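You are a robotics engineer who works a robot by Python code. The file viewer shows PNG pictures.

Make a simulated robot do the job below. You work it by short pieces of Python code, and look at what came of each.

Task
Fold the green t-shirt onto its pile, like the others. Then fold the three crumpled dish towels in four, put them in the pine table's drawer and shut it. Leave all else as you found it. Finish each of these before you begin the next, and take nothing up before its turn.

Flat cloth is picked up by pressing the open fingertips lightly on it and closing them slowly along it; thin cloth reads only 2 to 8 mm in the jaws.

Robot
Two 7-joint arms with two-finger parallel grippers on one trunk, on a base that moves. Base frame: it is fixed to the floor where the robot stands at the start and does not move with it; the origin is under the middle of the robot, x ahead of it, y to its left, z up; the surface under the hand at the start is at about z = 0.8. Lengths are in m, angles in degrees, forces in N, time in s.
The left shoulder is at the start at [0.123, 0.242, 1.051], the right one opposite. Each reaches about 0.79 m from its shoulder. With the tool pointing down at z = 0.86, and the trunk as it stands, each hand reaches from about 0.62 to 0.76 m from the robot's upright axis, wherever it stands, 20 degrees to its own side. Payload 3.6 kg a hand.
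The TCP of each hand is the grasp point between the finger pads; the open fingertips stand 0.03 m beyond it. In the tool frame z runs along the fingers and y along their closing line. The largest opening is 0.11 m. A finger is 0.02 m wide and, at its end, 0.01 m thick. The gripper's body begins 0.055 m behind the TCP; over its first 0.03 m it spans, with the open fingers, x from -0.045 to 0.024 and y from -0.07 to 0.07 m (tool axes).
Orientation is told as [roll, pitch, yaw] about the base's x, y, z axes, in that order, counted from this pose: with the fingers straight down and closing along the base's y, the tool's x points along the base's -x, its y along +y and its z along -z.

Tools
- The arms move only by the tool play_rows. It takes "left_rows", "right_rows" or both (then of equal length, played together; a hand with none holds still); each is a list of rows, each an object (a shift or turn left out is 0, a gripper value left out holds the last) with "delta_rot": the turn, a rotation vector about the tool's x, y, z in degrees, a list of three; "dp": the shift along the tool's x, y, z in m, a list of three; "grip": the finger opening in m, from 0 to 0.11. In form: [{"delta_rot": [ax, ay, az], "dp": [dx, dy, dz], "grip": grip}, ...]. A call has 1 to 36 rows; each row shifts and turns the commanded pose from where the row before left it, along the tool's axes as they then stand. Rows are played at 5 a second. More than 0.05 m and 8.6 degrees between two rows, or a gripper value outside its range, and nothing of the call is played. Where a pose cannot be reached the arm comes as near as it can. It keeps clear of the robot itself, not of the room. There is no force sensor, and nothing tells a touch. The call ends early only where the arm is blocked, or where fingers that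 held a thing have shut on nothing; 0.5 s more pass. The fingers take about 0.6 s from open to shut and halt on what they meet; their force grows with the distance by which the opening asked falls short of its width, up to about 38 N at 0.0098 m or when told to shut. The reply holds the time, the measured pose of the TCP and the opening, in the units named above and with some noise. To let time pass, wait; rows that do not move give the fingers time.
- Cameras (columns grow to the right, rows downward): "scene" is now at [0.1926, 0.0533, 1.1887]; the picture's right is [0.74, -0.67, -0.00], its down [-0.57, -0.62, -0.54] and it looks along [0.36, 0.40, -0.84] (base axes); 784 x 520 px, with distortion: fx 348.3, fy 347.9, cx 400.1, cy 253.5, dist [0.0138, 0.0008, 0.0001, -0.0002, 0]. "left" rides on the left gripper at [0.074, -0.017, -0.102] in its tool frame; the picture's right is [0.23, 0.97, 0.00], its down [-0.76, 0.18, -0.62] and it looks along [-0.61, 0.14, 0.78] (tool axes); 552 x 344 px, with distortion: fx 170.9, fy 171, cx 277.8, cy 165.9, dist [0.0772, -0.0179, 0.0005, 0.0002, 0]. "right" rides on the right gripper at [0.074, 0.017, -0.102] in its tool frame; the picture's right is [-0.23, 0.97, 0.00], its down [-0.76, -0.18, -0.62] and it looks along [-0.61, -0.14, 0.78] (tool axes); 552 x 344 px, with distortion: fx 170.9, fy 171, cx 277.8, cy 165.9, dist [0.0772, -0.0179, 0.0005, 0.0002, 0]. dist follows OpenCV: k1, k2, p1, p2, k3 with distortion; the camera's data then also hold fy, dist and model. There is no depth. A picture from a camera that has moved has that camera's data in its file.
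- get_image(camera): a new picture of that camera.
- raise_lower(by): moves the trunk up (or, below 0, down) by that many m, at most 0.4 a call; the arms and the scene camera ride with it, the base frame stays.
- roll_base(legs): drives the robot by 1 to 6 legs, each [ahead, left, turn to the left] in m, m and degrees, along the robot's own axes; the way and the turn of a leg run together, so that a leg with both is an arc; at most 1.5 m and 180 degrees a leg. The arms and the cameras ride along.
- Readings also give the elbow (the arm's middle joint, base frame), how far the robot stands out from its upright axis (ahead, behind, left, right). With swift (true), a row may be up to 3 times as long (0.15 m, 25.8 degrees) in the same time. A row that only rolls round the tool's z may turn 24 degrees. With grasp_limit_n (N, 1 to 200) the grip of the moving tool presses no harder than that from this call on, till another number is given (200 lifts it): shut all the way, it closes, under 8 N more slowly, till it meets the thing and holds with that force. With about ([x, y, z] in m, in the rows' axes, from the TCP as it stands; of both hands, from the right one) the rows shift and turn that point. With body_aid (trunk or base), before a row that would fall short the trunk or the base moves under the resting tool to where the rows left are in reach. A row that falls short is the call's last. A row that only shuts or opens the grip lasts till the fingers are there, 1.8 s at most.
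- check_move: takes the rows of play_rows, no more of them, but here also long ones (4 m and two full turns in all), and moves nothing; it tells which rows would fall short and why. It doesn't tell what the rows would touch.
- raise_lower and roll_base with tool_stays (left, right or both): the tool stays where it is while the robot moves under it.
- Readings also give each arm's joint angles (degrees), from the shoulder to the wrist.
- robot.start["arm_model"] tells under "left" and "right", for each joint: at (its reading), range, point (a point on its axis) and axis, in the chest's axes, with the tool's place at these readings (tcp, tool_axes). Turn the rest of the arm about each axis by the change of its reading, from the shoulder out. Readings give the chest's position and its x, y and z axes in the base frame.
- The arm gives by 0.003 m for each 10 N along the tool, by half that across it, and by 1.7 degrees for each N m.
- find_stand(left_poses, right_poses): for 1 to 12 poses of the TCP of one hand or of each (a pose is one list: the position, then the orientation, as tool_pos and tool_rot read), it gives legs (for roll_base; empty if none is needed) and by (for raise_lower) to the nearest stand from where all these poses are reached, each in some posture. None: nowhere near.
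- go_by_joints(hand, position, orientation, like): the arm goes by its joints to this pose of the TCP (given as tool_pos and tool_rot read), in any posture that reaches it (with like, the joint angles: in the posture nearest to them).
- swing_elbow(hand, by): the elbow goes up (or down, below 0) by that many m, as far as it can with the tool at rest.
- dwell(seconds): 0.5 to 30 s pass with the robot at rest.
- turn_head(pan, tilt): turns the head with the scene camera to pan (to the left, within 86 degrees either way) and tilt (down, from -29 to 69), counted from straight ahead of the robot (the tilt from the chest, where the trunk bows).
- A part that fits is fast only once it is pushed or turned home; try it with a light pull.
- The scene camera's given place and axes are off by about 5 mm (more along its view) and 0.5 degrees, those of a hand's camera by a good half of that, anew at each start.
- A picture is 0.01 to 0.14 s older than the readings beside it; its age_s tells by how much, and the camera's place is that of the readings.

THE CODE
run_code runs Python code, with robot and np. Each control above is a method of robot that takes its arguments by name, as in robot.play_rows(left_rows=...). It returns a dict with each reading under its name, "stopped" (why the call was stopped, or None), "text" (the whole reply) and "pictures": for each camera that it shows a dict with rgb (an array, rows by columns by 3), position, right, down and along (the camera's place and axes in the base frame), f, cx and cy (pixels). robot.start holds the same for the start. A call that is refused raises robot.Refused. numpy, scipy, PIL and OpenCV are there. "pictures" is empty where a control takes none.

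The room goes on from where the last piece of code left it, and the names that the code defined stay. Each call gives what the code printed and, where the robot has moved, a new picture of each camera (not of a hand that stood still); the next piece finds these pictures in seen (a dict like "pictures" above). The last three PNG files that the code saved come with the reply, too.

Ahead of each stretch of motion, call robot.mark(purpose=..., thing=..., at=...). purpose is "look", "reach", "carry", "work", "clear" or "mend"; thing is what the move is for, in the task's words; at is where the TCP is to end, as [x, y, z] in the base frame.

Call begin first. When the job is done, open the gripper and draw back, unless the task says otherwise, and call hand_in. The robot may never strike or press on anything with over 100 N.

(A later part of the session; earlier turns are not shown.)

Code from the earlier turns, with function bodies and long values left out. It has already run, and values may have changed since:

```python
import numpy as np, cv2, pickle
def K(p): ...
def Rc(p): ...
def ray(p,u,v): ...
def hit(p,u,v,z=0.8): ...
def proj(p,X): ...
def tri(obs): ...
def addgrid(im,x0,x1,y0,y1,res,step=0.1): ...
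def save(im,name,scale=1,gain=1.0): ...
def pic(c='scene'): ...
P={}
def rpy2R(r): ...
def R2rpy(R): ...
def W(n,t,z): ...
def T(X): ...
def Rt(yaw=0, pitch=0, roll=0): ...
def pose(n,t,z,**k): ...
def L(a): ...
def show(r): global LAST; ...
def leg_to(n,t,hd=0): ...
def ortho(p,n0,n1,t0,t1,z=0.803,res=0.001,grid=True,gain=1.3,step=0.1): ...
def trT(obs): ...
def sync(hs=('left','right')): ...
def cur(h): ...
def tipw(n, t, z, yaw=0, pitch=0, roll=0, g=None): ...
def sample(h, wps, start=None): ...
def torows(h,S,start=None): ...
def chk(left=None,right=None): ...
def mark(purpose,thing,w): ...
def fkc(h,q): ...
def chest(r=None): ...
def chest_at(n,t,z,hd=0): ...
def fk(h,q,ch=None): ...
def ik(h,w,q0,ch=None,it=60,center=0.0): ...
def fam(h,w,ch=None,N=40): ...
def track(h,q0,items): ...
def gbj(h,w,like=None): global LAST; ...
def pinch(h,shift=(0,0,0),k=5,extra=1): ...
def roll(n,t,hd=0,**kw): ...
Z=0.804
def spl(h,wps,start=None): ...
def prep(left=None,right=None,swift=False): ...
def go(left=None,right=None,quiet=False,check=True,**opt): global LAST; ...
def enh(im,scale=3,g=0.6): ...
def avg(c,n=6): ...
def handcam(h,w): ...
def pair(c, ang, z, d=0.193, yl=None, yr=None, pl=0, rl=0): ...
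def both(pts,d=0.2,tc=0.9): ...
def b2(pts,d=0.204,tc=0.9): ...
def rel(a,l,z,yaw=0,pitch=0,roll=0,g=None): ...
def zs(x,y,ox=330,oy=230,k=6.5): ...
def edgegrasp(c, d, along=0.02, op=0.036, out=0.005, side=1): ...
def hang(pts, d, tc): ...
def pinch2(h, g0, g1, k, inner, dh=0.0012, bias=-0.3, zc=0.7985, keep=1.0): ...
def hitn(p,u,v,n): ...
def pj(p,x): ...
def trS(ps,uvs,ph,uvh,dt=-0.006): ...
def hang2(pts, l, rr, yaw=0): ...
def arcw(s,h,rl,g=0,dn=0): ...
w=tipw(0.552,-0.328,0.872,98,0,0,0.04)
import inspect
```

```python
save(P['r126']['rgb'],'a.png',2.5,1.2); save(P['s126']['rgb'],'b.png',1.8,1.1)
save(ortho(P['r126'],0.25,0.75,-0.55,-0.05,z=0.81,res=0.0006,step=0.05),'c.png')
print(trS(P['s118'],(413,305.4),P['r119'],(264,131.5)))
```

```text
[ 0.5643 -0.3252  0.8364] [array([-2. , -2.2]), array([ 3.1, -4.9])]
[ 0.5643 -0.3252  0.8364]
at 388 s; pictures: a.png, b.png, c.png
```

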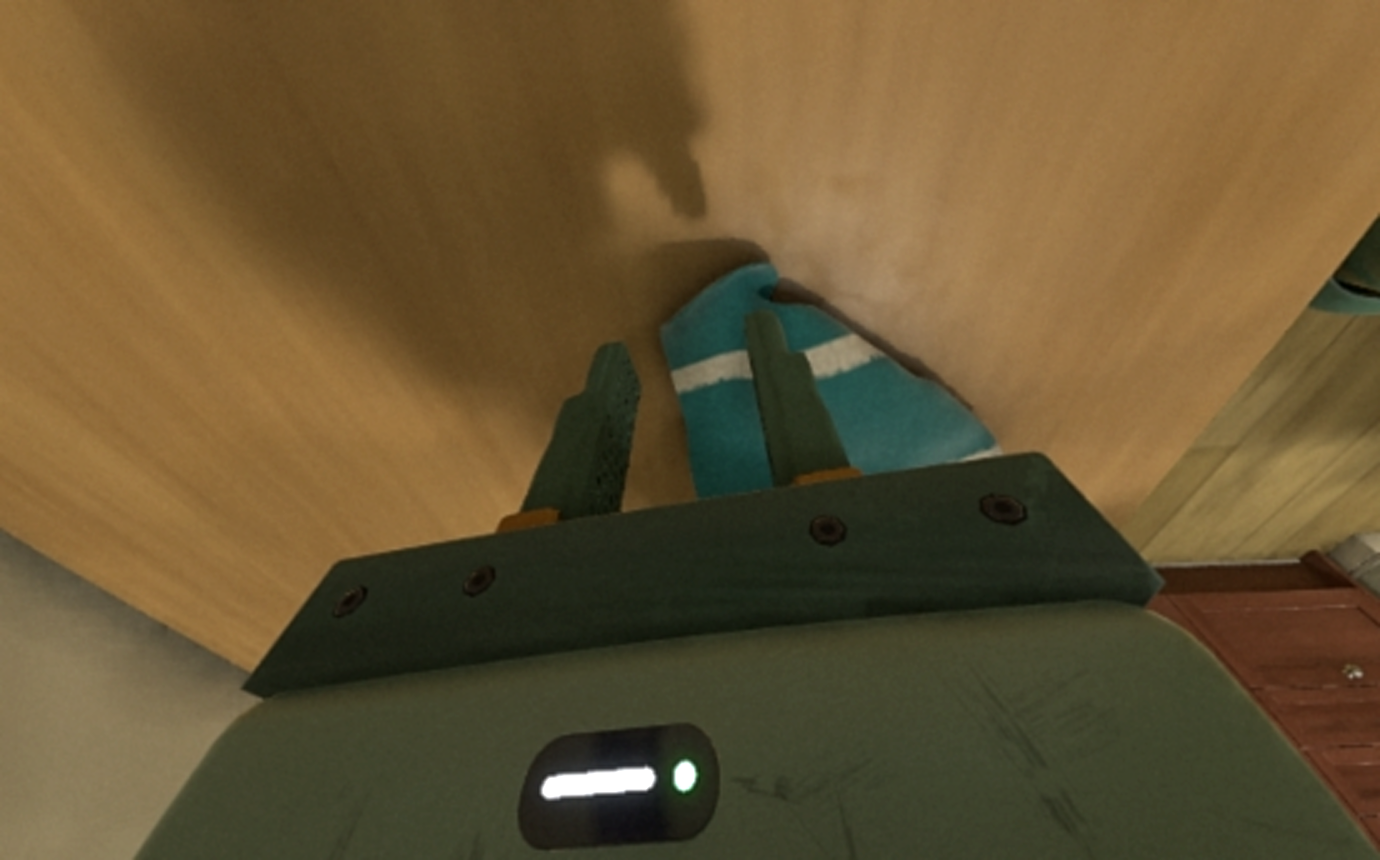

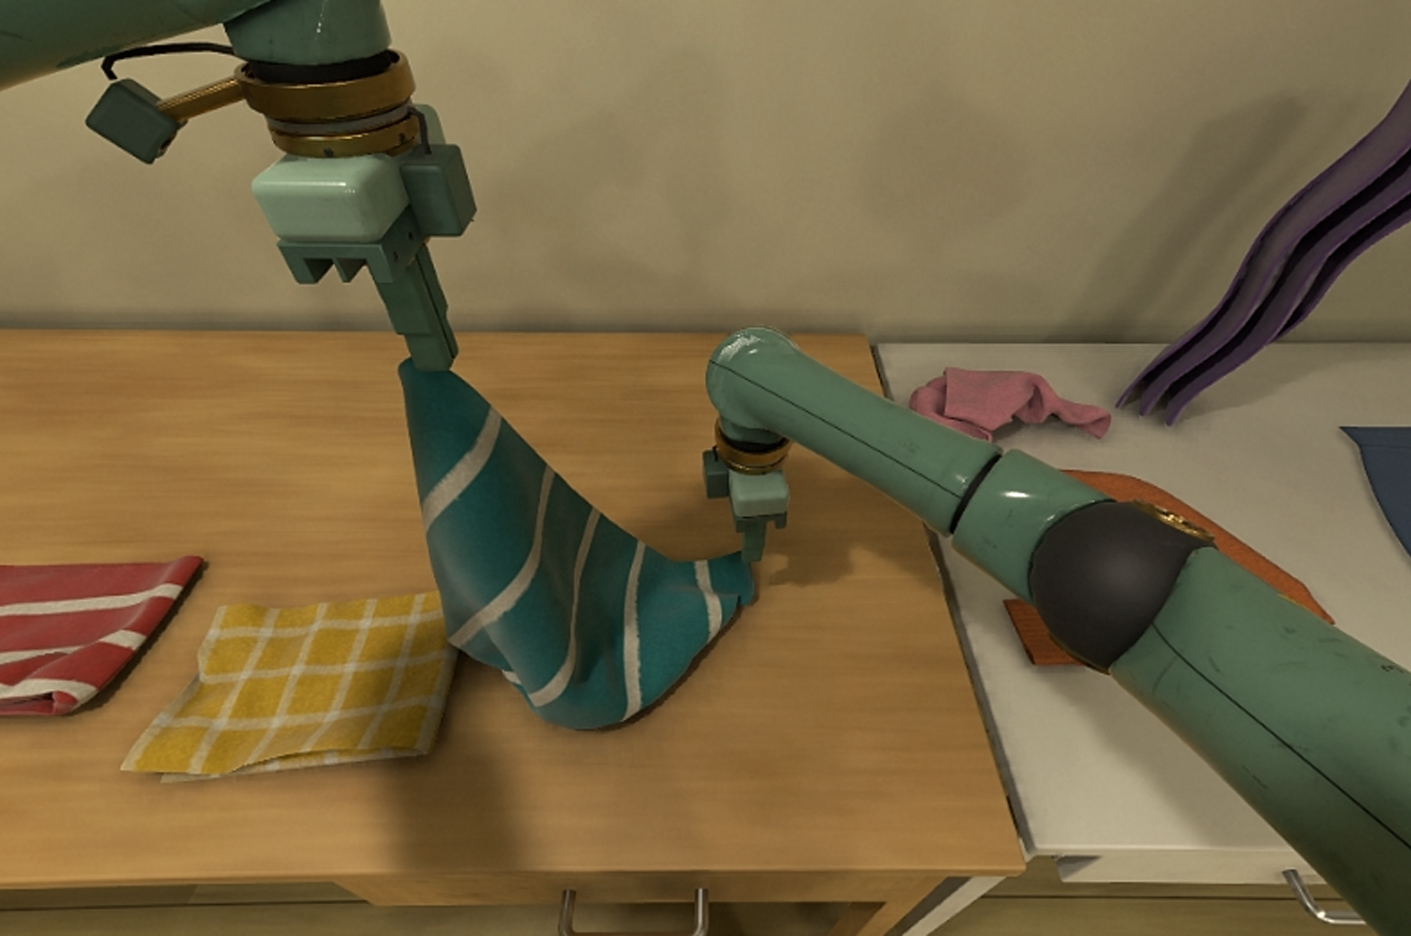

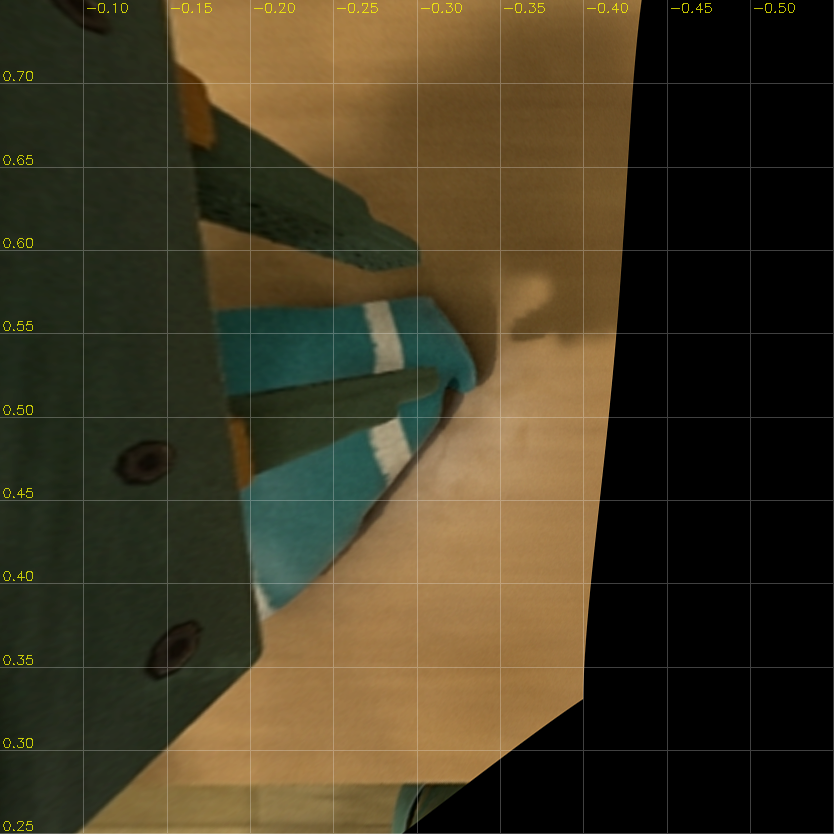

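```python
w=tipw(0.558,-0.305,0.8005,96,0,0,0.04)
mark('reach','teal dish towel corner',w)
go(right=[(2,tipw(0.558,-0.308,0.835,97,0,0,0.04)),(3,w)])
P['r127']=avg('right',3); save(P['r127']['rgb'],'a.png',2.5,1.2)
```

```text
left ntz [ 0.4646 -0.1245  1.1951] ypr [-89.8   0.1   0. ] open 0.0014 q [109.4, 37.3, -83.8, 97.7, 149.4, -128.9, 19.1] elb [0.3104 0.1104 1.3151]
right ntz [ 0.5581 -0.306   0.8342] ypr [96.4 -0.   0.1] open 0.0393 q [67.7, -13.4, -68.9, 21.3, 80.8, -88.5, -36.0] elb [ 0.3201 -0.4403  1.1191]
t 389.8 base nt [-0.0045 -0.2974] hd -0.2 chest [ 0.0327 -0.2963  1.2502] bow 5.5 travel [-0.364, 0.399] out [0.62, 0.32, 0.48, 0.31] stopped None
right 5 rows, meas-cmd [ 0.1 -1.   3.7]
at 390 s; pictures: scene, right, a.png
```

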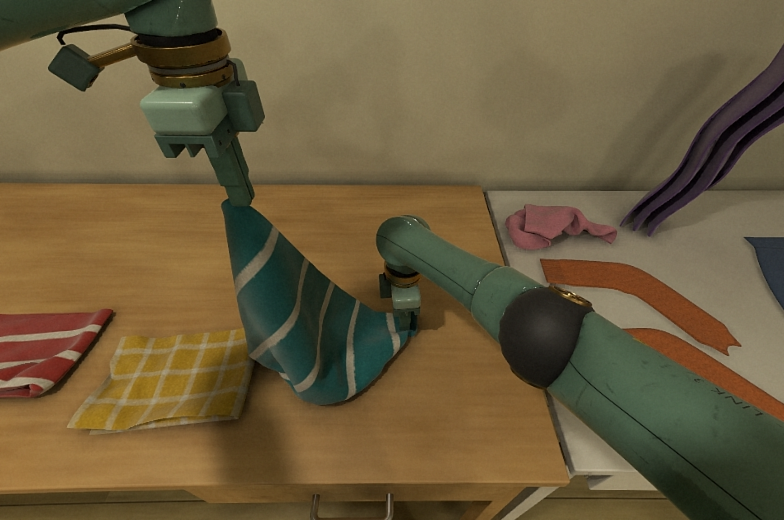

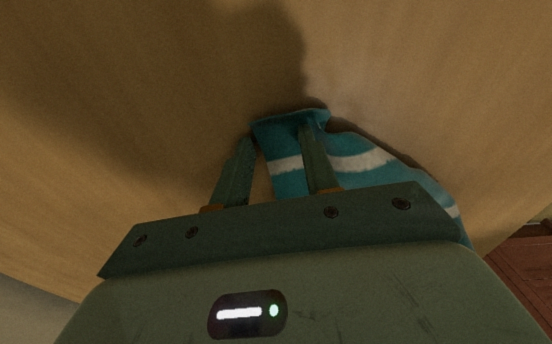

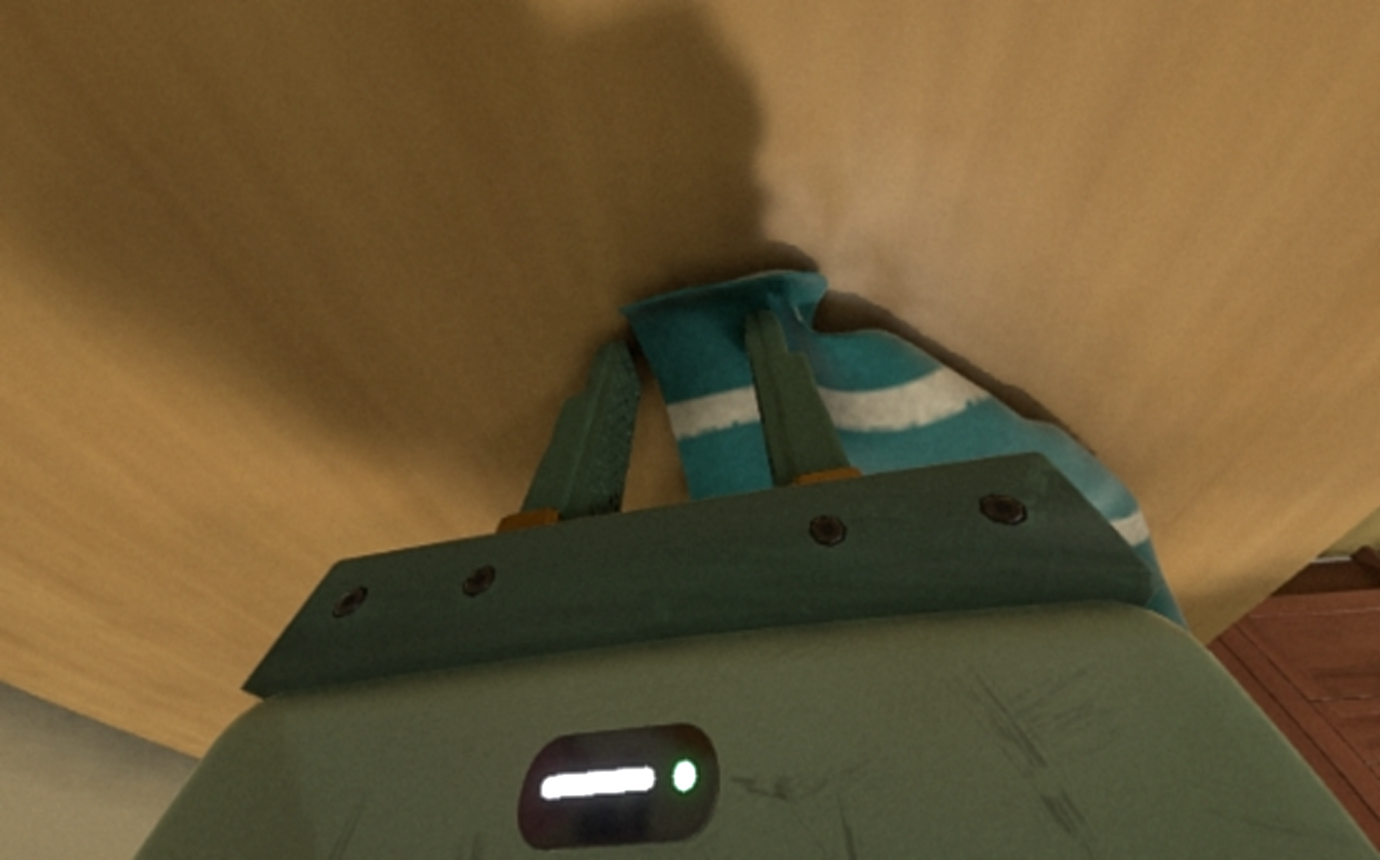

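```python
mark('reach','teal dish towel corner',tipw(0.548,-0.306,0.801,96))
go(right=pinch('right',(-0.010,-0.001,0.0005),5))
P['r128']=avg('right',3); save(P['r128']['rgb'],'a.png',2.5,1.2)
```

```text
left ntz [ 0.4647 -0.1244  1.1951] ypr [-89.8   0.1   0. ] open 0.0014 q [109.4, 37.3, -83.8, 97.7, 149.5, -128.9, 19.1] elb [0.3104 0.1104 1.3151]
right ntz [ 0.5492 -0.3056  0.8343] ypr [96.   0.1 -0.2] open 0.0027 q [65.3, -8.5, -69.4, 32.9, 80.8, -92.4, -28.6] elb [ 0.3207 -0.4656  1.1038]
t 391.5 base nt [-0.0044 -0.2973] hd -0.2 chest [ 0.0328 -0.2961  1.25  ] bow 5.6 travel [-0.364, 0.399] out [0.61, 0.32, 0.48, 0.3] stopped None
right 6 rows, meas-cmd [1.2 0.4 3.3]
at 392 s; pictures: scene, right, a.png
```

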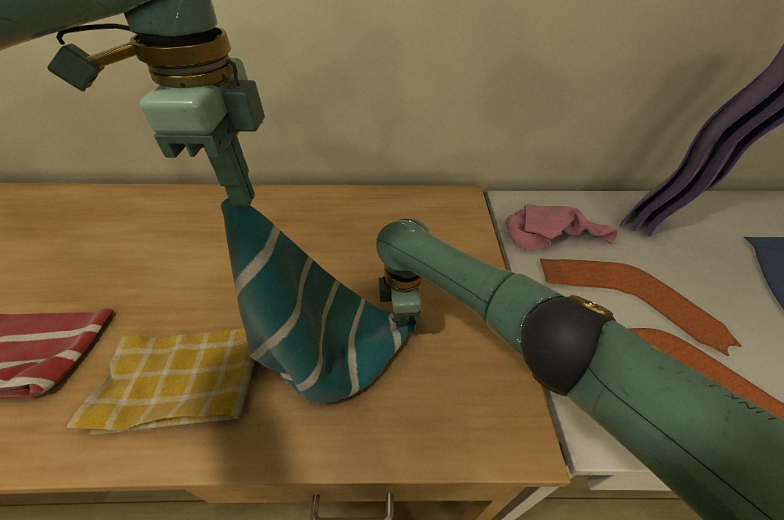

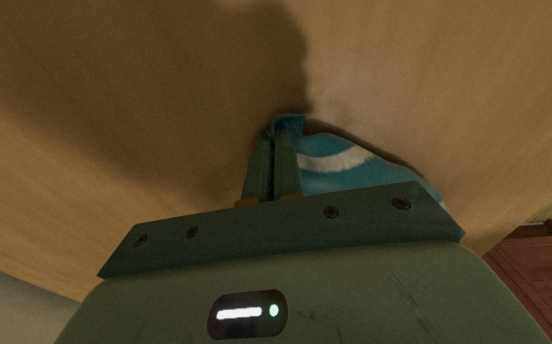

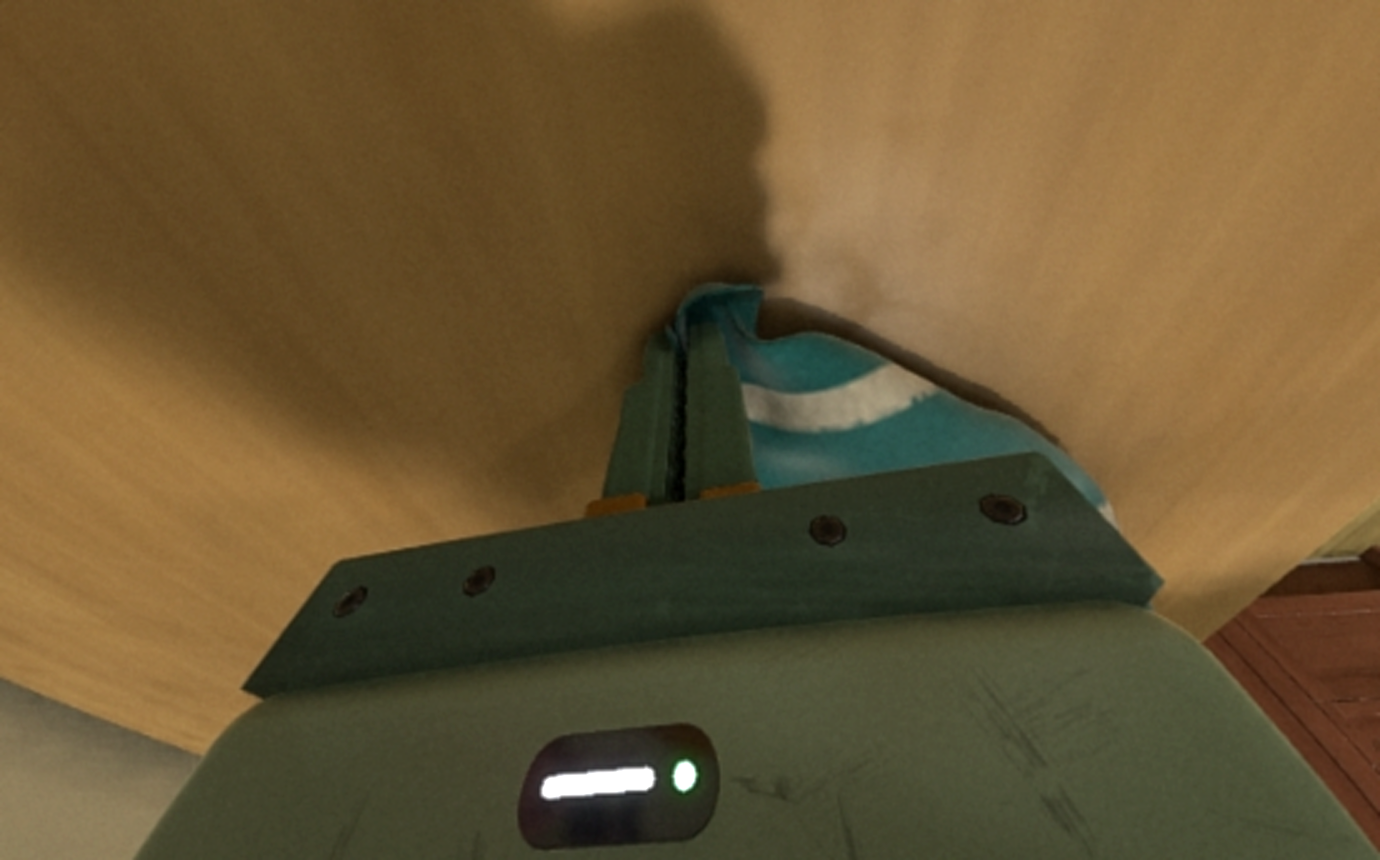

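```python
tc=-0.295
wl=tipw(0.55,tc+0.205,1.17,-90); wr=tipw(0.55,tc-0.205,1.17,90)
mark('work','teal dish towel',wr)
go(left=[(11,wl)],right=[(4,tipw(0.55,-0.365,0.93,94)),(7,wr)])
P['s129']=avg('scene',3); save(P['s129']['rgb'],'a.png',1.8,1.1)
```

```text
left ntz [ 0.5502 -0.0897  1.2003] ypr [-89.8   0.1  -0.1] open 0.0014 q [106.3, 30.9, -81.6, 72.9, 145.2, -134.5, 3.8] elb [0.3294 0.0797 1.309 ]
right ntz [ 0.5504 -0.5009  1.1999] ypr [90.  -0.1  0.3] open 0.0027 q [102.6, 29.2, -75.0, 72.1, 145.6, -141.6, 8.8] elb [ 0.3338 -0.6664  1.294 ]
t 394.2 base nt [-0.0045 -0.2973] hd -0.2 chest [ 0.0329 -0.2962  1.2528] bow 5.5 travel [-0.364, 0.399] out [0.61, 0.32, 0.45, 0.44] stopped None
left 11 rows, meas-cmd [0.2 0.3 0.3]
right 11 rows, meas-cmd [ 0.4 -0.9 -0.1]
at 394 s; pictures: scene, right, left, a.png
```

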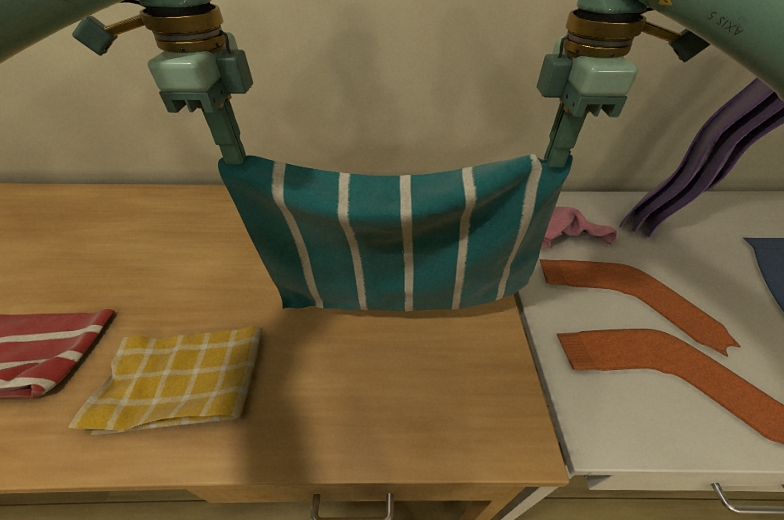

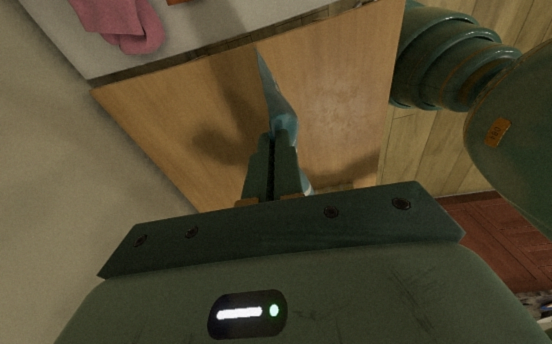

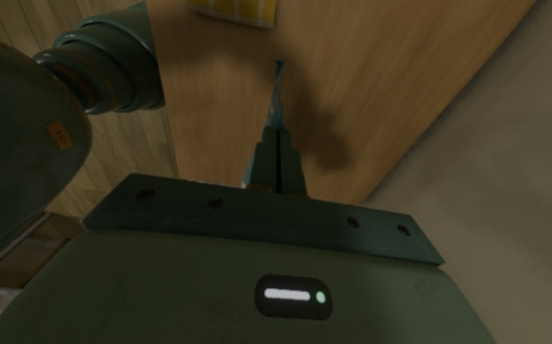

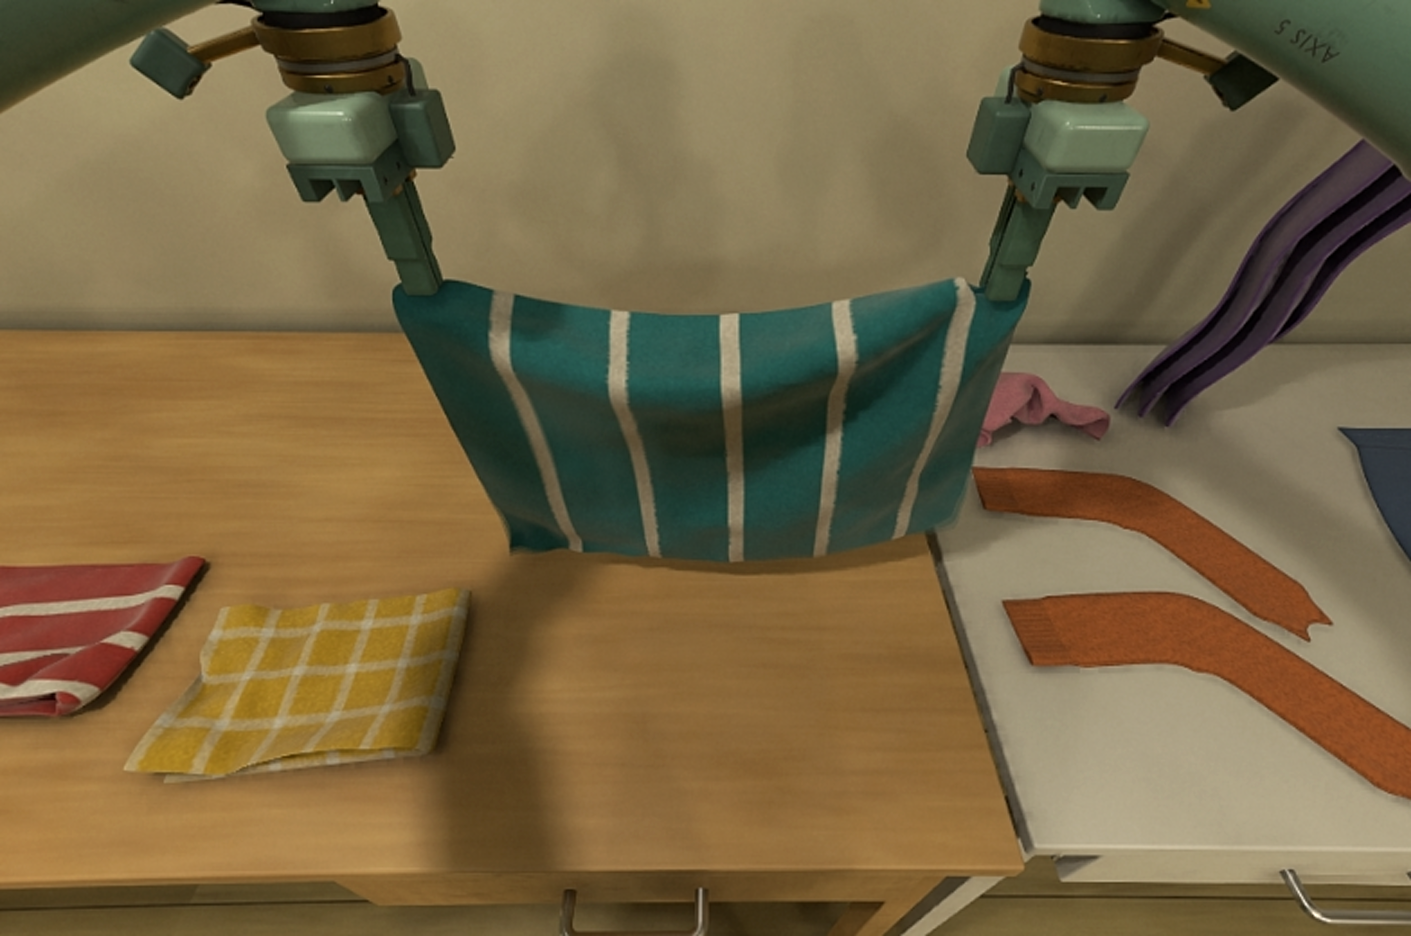

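```python
p=P['s129']
for nm,(u,v) in dict(TL=(394,290),Lg=(420,290),s1=(503,293),s2=(620,311),s3=(729,314),s4=(841,300),s5=(960,279),Rg=(1003,295),TR=(1029,279),BL=(510,553),b1=(577,551),b2=(656,556),b3=(736,560),b4=(820,555),b5=(899,538),BR=(955,522)).items():
    print(nm,np.round(hitn(p,u/1.8,v/1.8,0.55),3))
print('yellow',[np.round(T(hit(p,u/1.8,v/1.8,0.81)),3) for u,v in [(470,590),(433,753),(125,769),(220,606)]])
print('table edge',[np.round(T(hit(p,u/1.8,v/1.8,0.802)),3) for u,v in [(1025,868),(930,545)]])
P['r129']=avg('right',3);P['l129']=avg('left',3)
save(np.hstack([P['l129']['rgb'][20:220,180:380],P['r129']['rgb'][20:220,180:380]]),'b.png',3.5,1.5)
```

```text
TL [ 0.55  -0.058  1.168]
Lg [ 0.55  -0.077  1.168]
s1 [ 0.55  -0.137  1.166]
s2 [ 0.55  -0.221  1.151]
s3 [ 0.55  -0.304  1.148]
s4 [ 0.55  -0.387  1.16 ]
s5 [ 0.55  -0.471  1.177]
Rg [ 0.55  -0.506  1.164]
TR [ 0.55  -0.521  1.177]
BL [ 0.55  -0.066  0.845]
b1 [ 0.55  -0.14   0.849]
b2 [ 0.55  -0.226  0.839]
b3 [ 0.55  -0.315  0.831]
b4 [ 0.55  -0.408  0.84 ]
b5 [ 0.55  -0.489  0.871]
BR [ 0.55  -0.541  0.898]
yellow [array([ 0.526, -0.02 ,  0.81 ]), array([ 0.353, -0.035,  0.81 ]), array([0.342, 0.233, 0.81 ]), array([0.507, 0.243, 0.81 ])]
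table edge [array([ 0.264, -0.547,  0.802]), array([ 0.592, -0.548,  0.802])]
at 397 s; pictures: b.png
```

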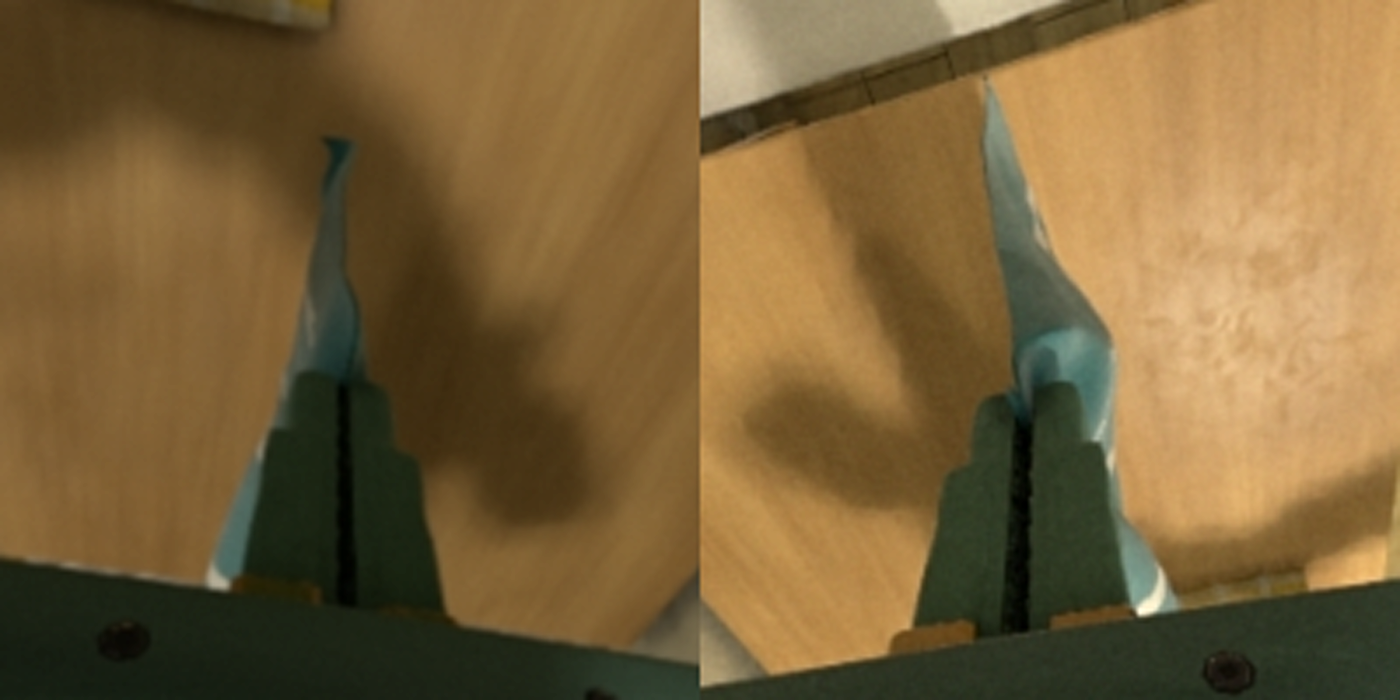

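```python
print(trS(P['s129'],(955/1.8,522/1.8),P['r129'],(262.3,42.3)))
print(trS(P['s129'],(510/1.8,553/1.8),P['l129'],(273,60),dt=-0.013))
print(trS(P['s129'],(510/1.8,553/1.8),P['l129'],(280,60),dt=-0.013))
save(P['s129']['rgb'][250:340,250:560],'a.png',4.5,1.4)
```

```text
[ 0.5673 -0.5571  0.8769] [array([-0.2, -0.1]), array([ 0.1, -0.3])]
[ 0.5673 -0.5571  0.8769]
[ 0.5383 -0.0797  0.8562] [array([-2.6,  1.5]), array([1. , 2.7])]
[ 0.5383 -0.0797  0.8562]
[ 0.5521 -0.0756  0.8403] [array([-1. ,  0.6]), array([0.4, 1.1])]
[ 0.5521 -0.0756  0.8403]
at 397 s; pictures: a.png
```

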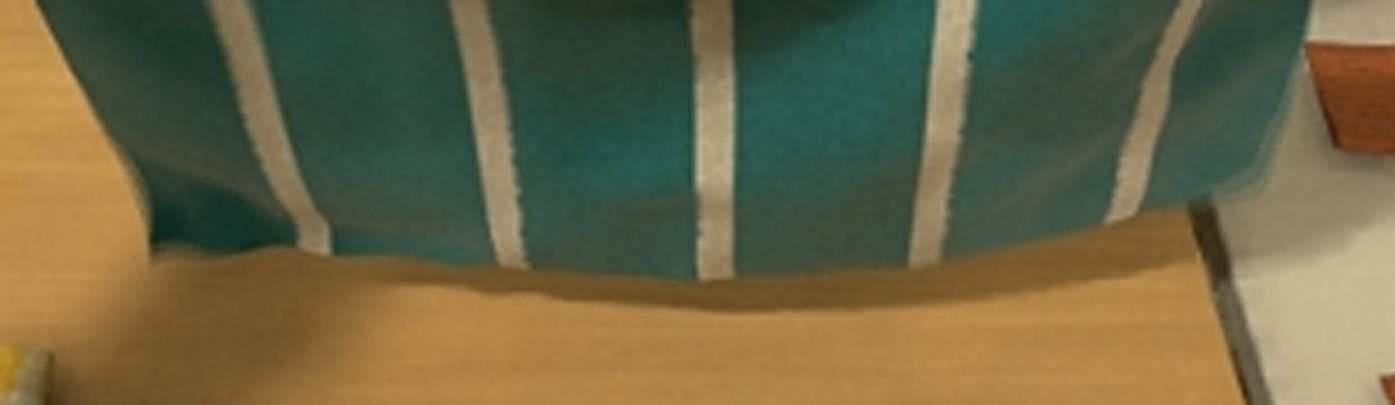

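```python
pts=[(3,.56,.355,10),(2,.563,.328,12),(3,.49,.284,12),(3,.40,.221,8),(4,.312,.156,0)]
Lw,_=hang(pts,0.422,-0.293)
_,Rw=hang([(p[0],p[1],p[2]-0.026,p[3]) for p in pts],0.422,-0.293)
mark('work','teal dish towel',Rw[-1][1])
go(left=Lw,right=Rw)
P['s131']=avg('scene',3); save(P['s131']['rgb'],'a.png',1.8,1.1)
P['r131']=avg('right',3);P['l131']=avg('left',3)
save(np.hstack([ortho(P['l131'],0.25,0.70,-0.25,0.1,z=0.805,res=0.0007,step=0.05),ortho(P['r131'],0.25,0.70,-0.7,-0.35,z=0.805,res=0.0007,step=0.05)]),'b.png')
```

```text
left ntz [ 0.3114 -0.0811  0.9907] ypr [-90.    0.1  -0.1] open 0.001 q [76.2, 58.8, -85.1, 138.3, 109.8, -109.0, 24.3] elb [0.2298 0.1968 1.1911]
right ntz [ 0.3124 -0.5039  0.9638] ypr [89.9 -0.1  0.1] open 0.0027 q [62.9, 55.4, -76.2, 136.0, 105.7, -114.5, 25.5] elb [ 0.2234 -0.7789  1.1482]
t 401.0 base nt [-0.0045 -0.2973] hd -0.2 chest [ 0.0325 -0.2962  1.2516] bow 5.5 travel [-0.364, 0.399] out [0.37, 0.32, 0.56, 0.55] stopped None
left 15 rows, meas-cmd [-0.6  0.9  0.7]
right 15 rows, meas-cmd [ 0.4  0.1 -0.2]
at 401 s; pictures: scene, right, left, a.png, b.png
```

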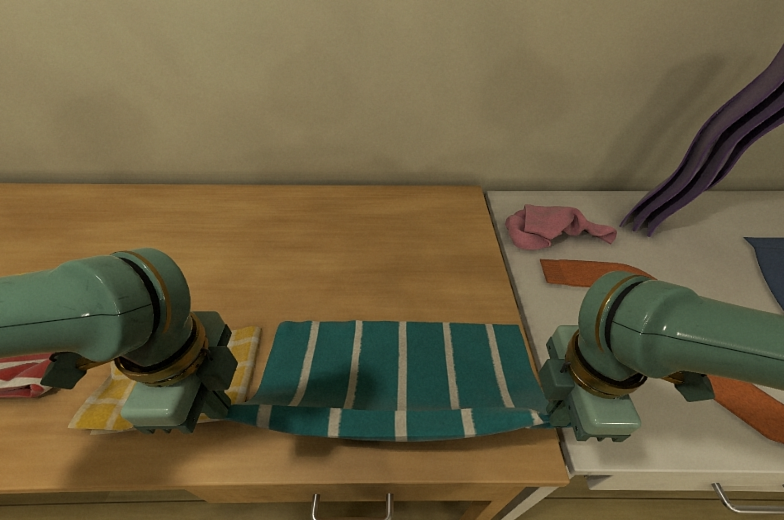

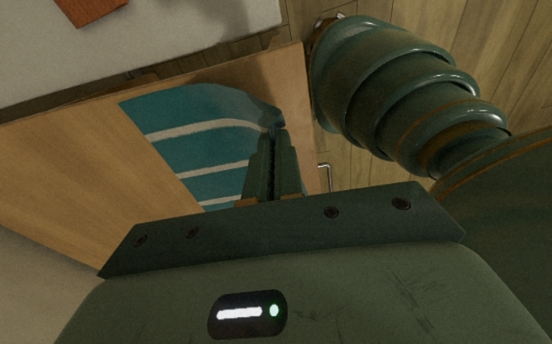

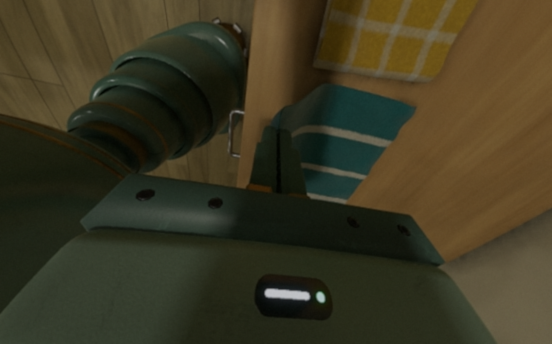

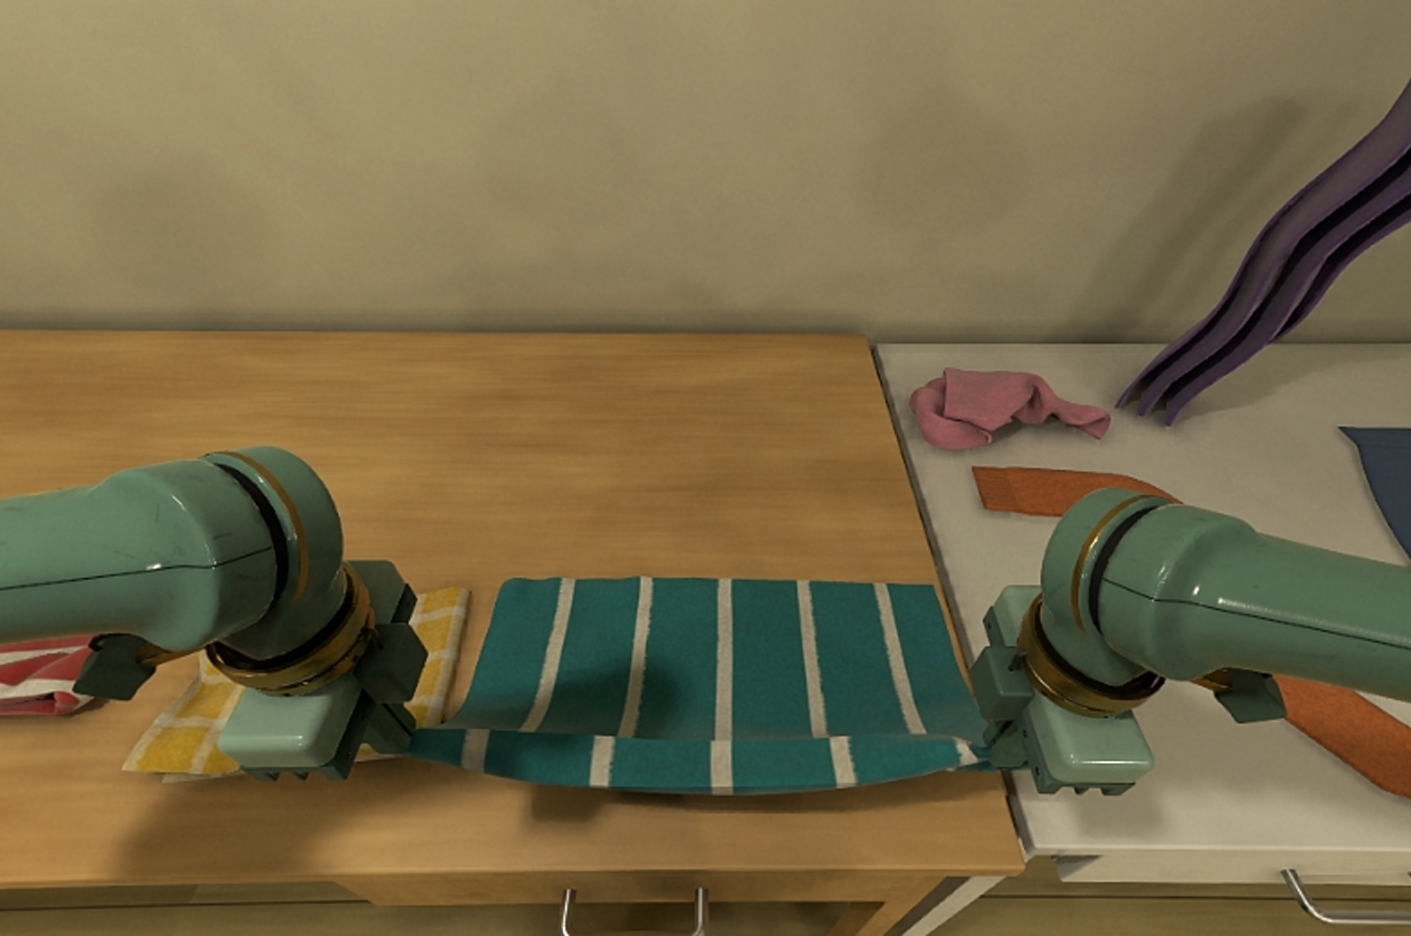

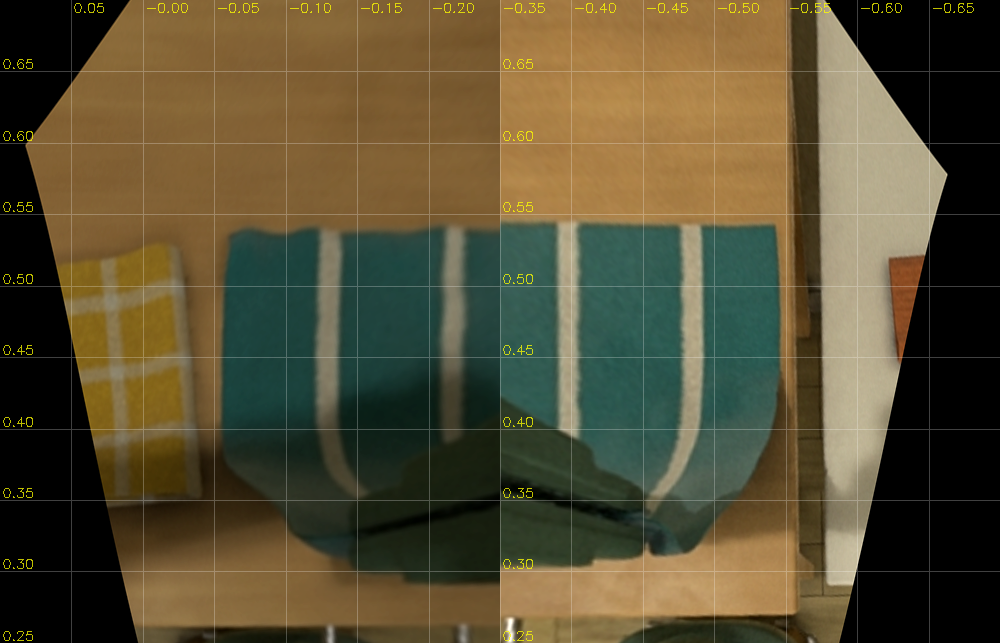

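```python
tl=(0.521,-0.080); tr=(0.506,-0.512)
Lw,Rw=hang2([(3,-0.105,.115,-11),(3,-0.05,.06,-18),(4,0,.014,-17)],tl,tr)
Rw[0]=(3,tipw(tr[0]-0.10,tr[1]+0.003,Z+0.10,90,0,11)); Rw[1]=(3,tipw(tr[0]-0.045,tr[1],Z+0.055,90,0,18))
mark('work','teal dish towel',Rw[-1][1])
go(left=Lw,right=Rw)
P['s132']=avg('scene',3); save(P['s132']['rgb'][230:480,200:620],'a.png',3.3,1.2)
P['r132']=avg('right',3);P['l132']=avg('left',3)
save(np.hstack([P['l132']['rgb'][40:240,150:420],P['r132']['rgb'][40:240,130:400]]),'b.png',2.7,1.5)
```

```text
left ntz [ 0.5294 -0.0788  0.8476] ypr [-89.9  -0.3 -17.2] open 0.001 q [69.6, 19.1, -80.3, 45.4, 113.8, -108.1, -29.4] elb [0.329  0.0197 1.1199]
right ntz [ 0.5158 -0.5115  0.8467] ypr [89.9  0.3 17.1] open 0.0027 q [64.3, 21.0, -70.1, 52.2, 108.3, -113.8, -24.3] elb [ 0.3137 -0.625   1.1009]
t 403.7 base nt [-0.0045 -0.2973] hd -0.2 chest [ 0.0331 -0.2964  1.2505] bow 5.6 travel [-0.364, 0.399] out [0.65, 0.32, 0.39, 0.4] stopped None
left 10 rows, meas-cmd [-0.3  1.2  0.9]
right 10 rows, meas-cmd [1.1 0.5 0. ]
at 404 s; pictures: scene, right, left, a.png, b.png
```

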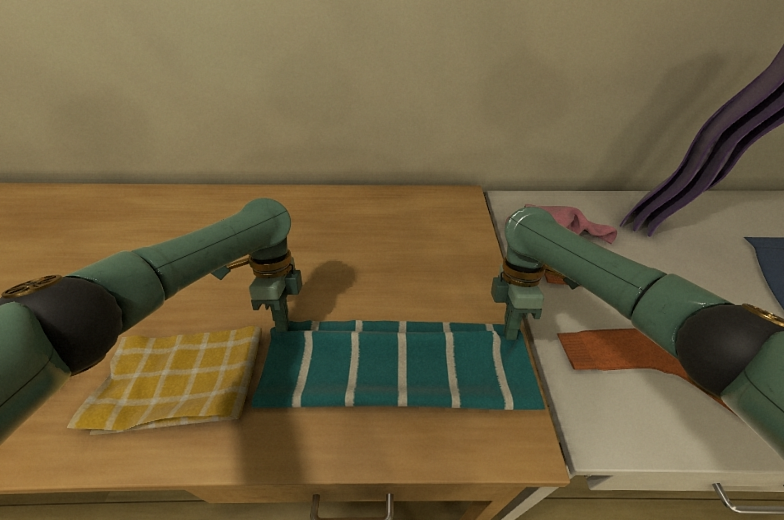

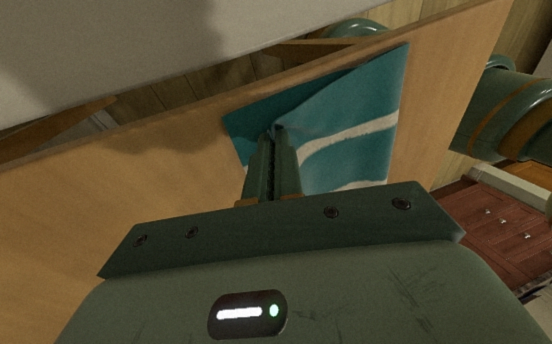

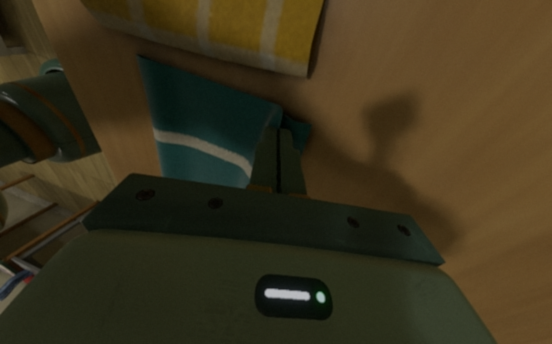

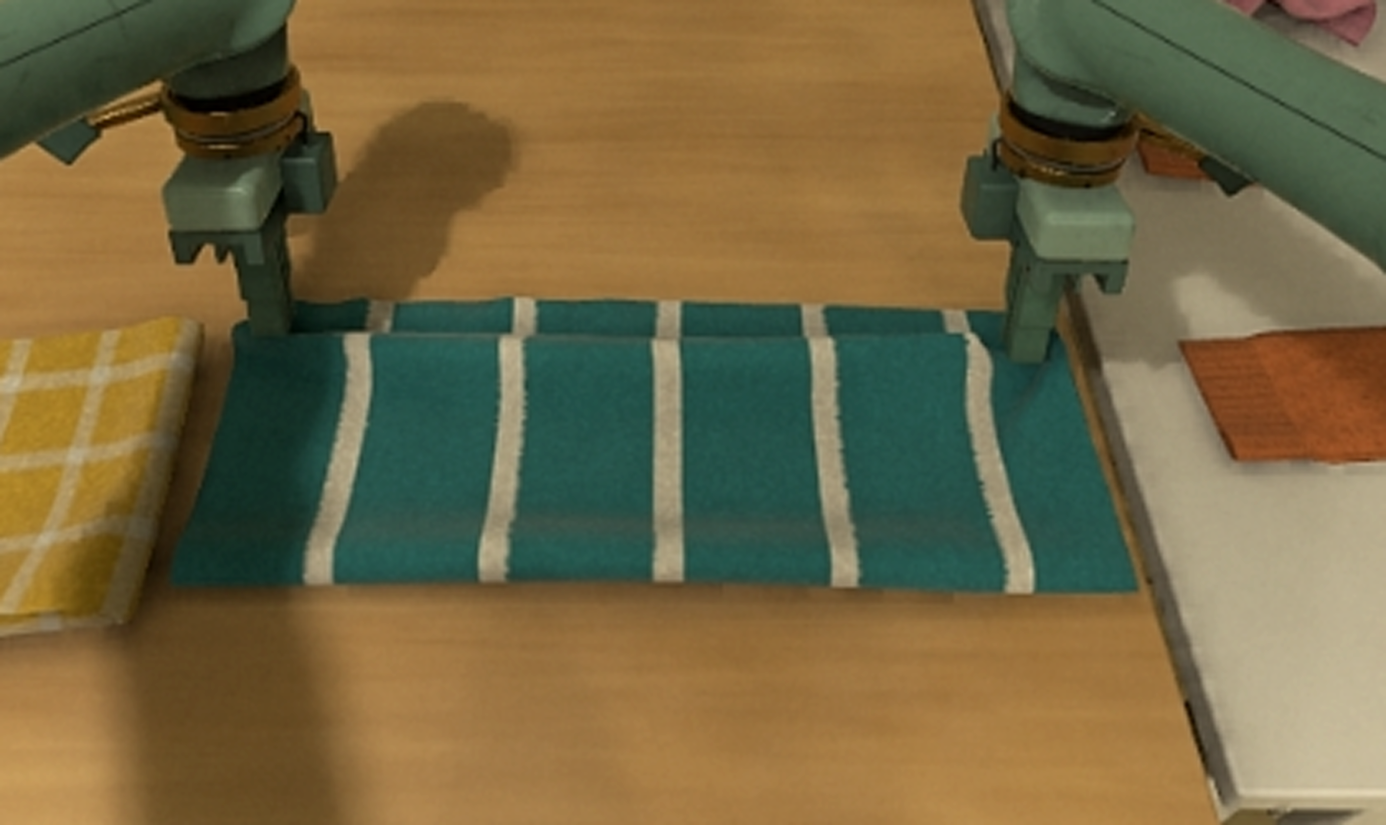

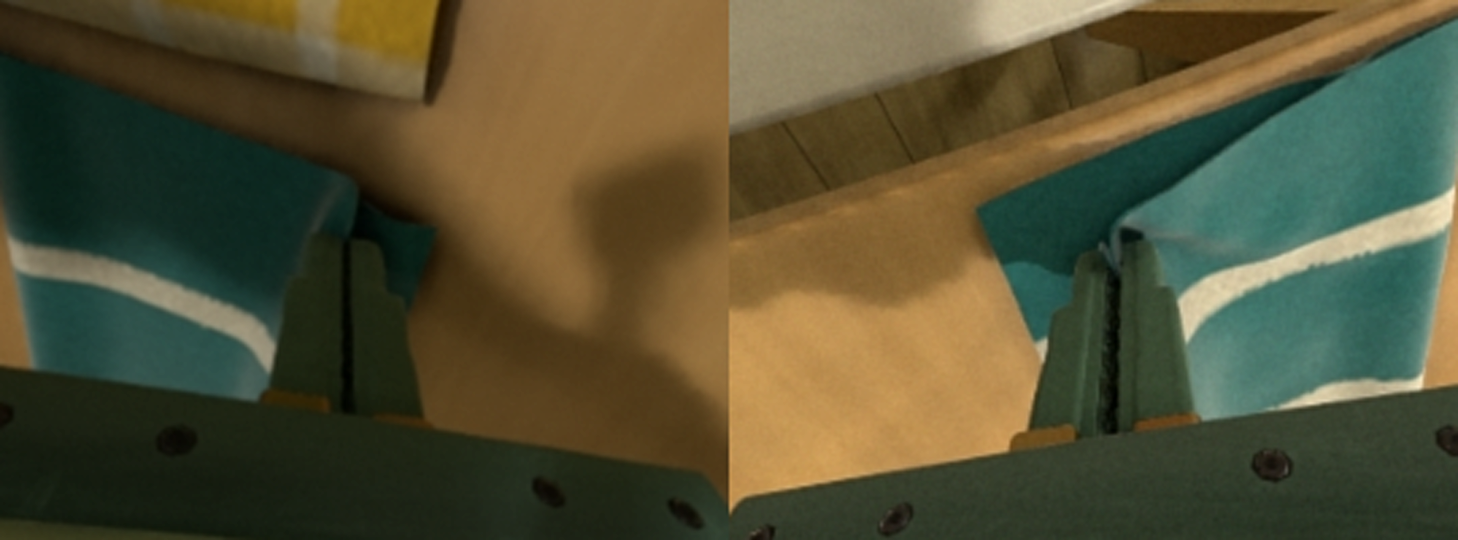

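```python
p=P['s132']
f=lambda u,v,z:np.round(T(hit(p,200+u/3.3,230+v/3.3,z)),3)
print('far low',[f(u,v,0.804) for u,v in [(380,300),(523,297),(669,300),(813,305),(955,310)]])
for z in (0.808,0.82): print('far top',z,[f(u,v,z) for u,v in [(235,326),(357,334),(511,336),(666,339),(820,338),(968,334)]])
for z in (0.808,0.816): print('crease',z,[f(u,v,z) for u,v in [(170,584),(318,584),(492,581),(667,582),(845,587),(1019,592),(1137,592)]])
save(np.hstack([ortho(P['l132'],0.33,0.60,-0.2,0.0,z=0.807,res=0.0004,step=0.05,gain=1.8),ortho(P['r132'],0.33,0.60,-0.6,-0.4,z=0.807,res=0.0004,step=0.05)]),'b.png')
```

```text
far low [array([ 0.544, -0.124,  0.804]), array([ 0.546, -0.212,  0.804]), array([ 0.544, -0.303,  0.804]), array([ 0.54 , -0.391,  0.804]), array([ 0.536, -0.478,  0.804])]
far top 0.808 [array([ 0.523, -0.041,  0.808]), array([ 0.517, -0.115,  0.808]), array([ 0.516, -0.208,  0.808]), array([ 0.513, -0.301,  0.808]), array([ 0.514, -0.393,  0.808]), array([ 0.517, -0.482,  0.808])]
far top 0.82 [array([ 0.516, -0.046,  0.82 ]), array([ 0.51 , -0.119,  0.82 ]), array([ 0.508, -0.209,  0.82 ]), array([ 0.506, -0.3  ,  0.82 ]), array([ 0.506, -0.391,  0.82 ]), array([ 0.509, -0.478,  0.82 ])]
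crease 0.808 [array([ 0.371, -0.048,  0.808]), array([ 0.37 , -0.123,  0.808]), array([ 0.372, -0.211,  0.808]), array([ 0.371, -0.3  ,  0.808]), array([ 0.368, -0.391,  0.808]), array([ 0.366, -0.479,  0.808]), array([ 0.366, -0.538,  0.808])]
crease 0.816 [array([ 0.368, -0.051,  0.816]), array([ 0.367, -0.125,  0.816]), array([ 0.368, -0.212,  0.816]), array([ 0.368, -0.3  ,  0.816]), array([ 0.365, -0.389,  0.816]), array([ 0.363, -0.476,  0.816]), array([ 0.363, -0.535,  0.816])]
at 404 s; pictures: b.png
```

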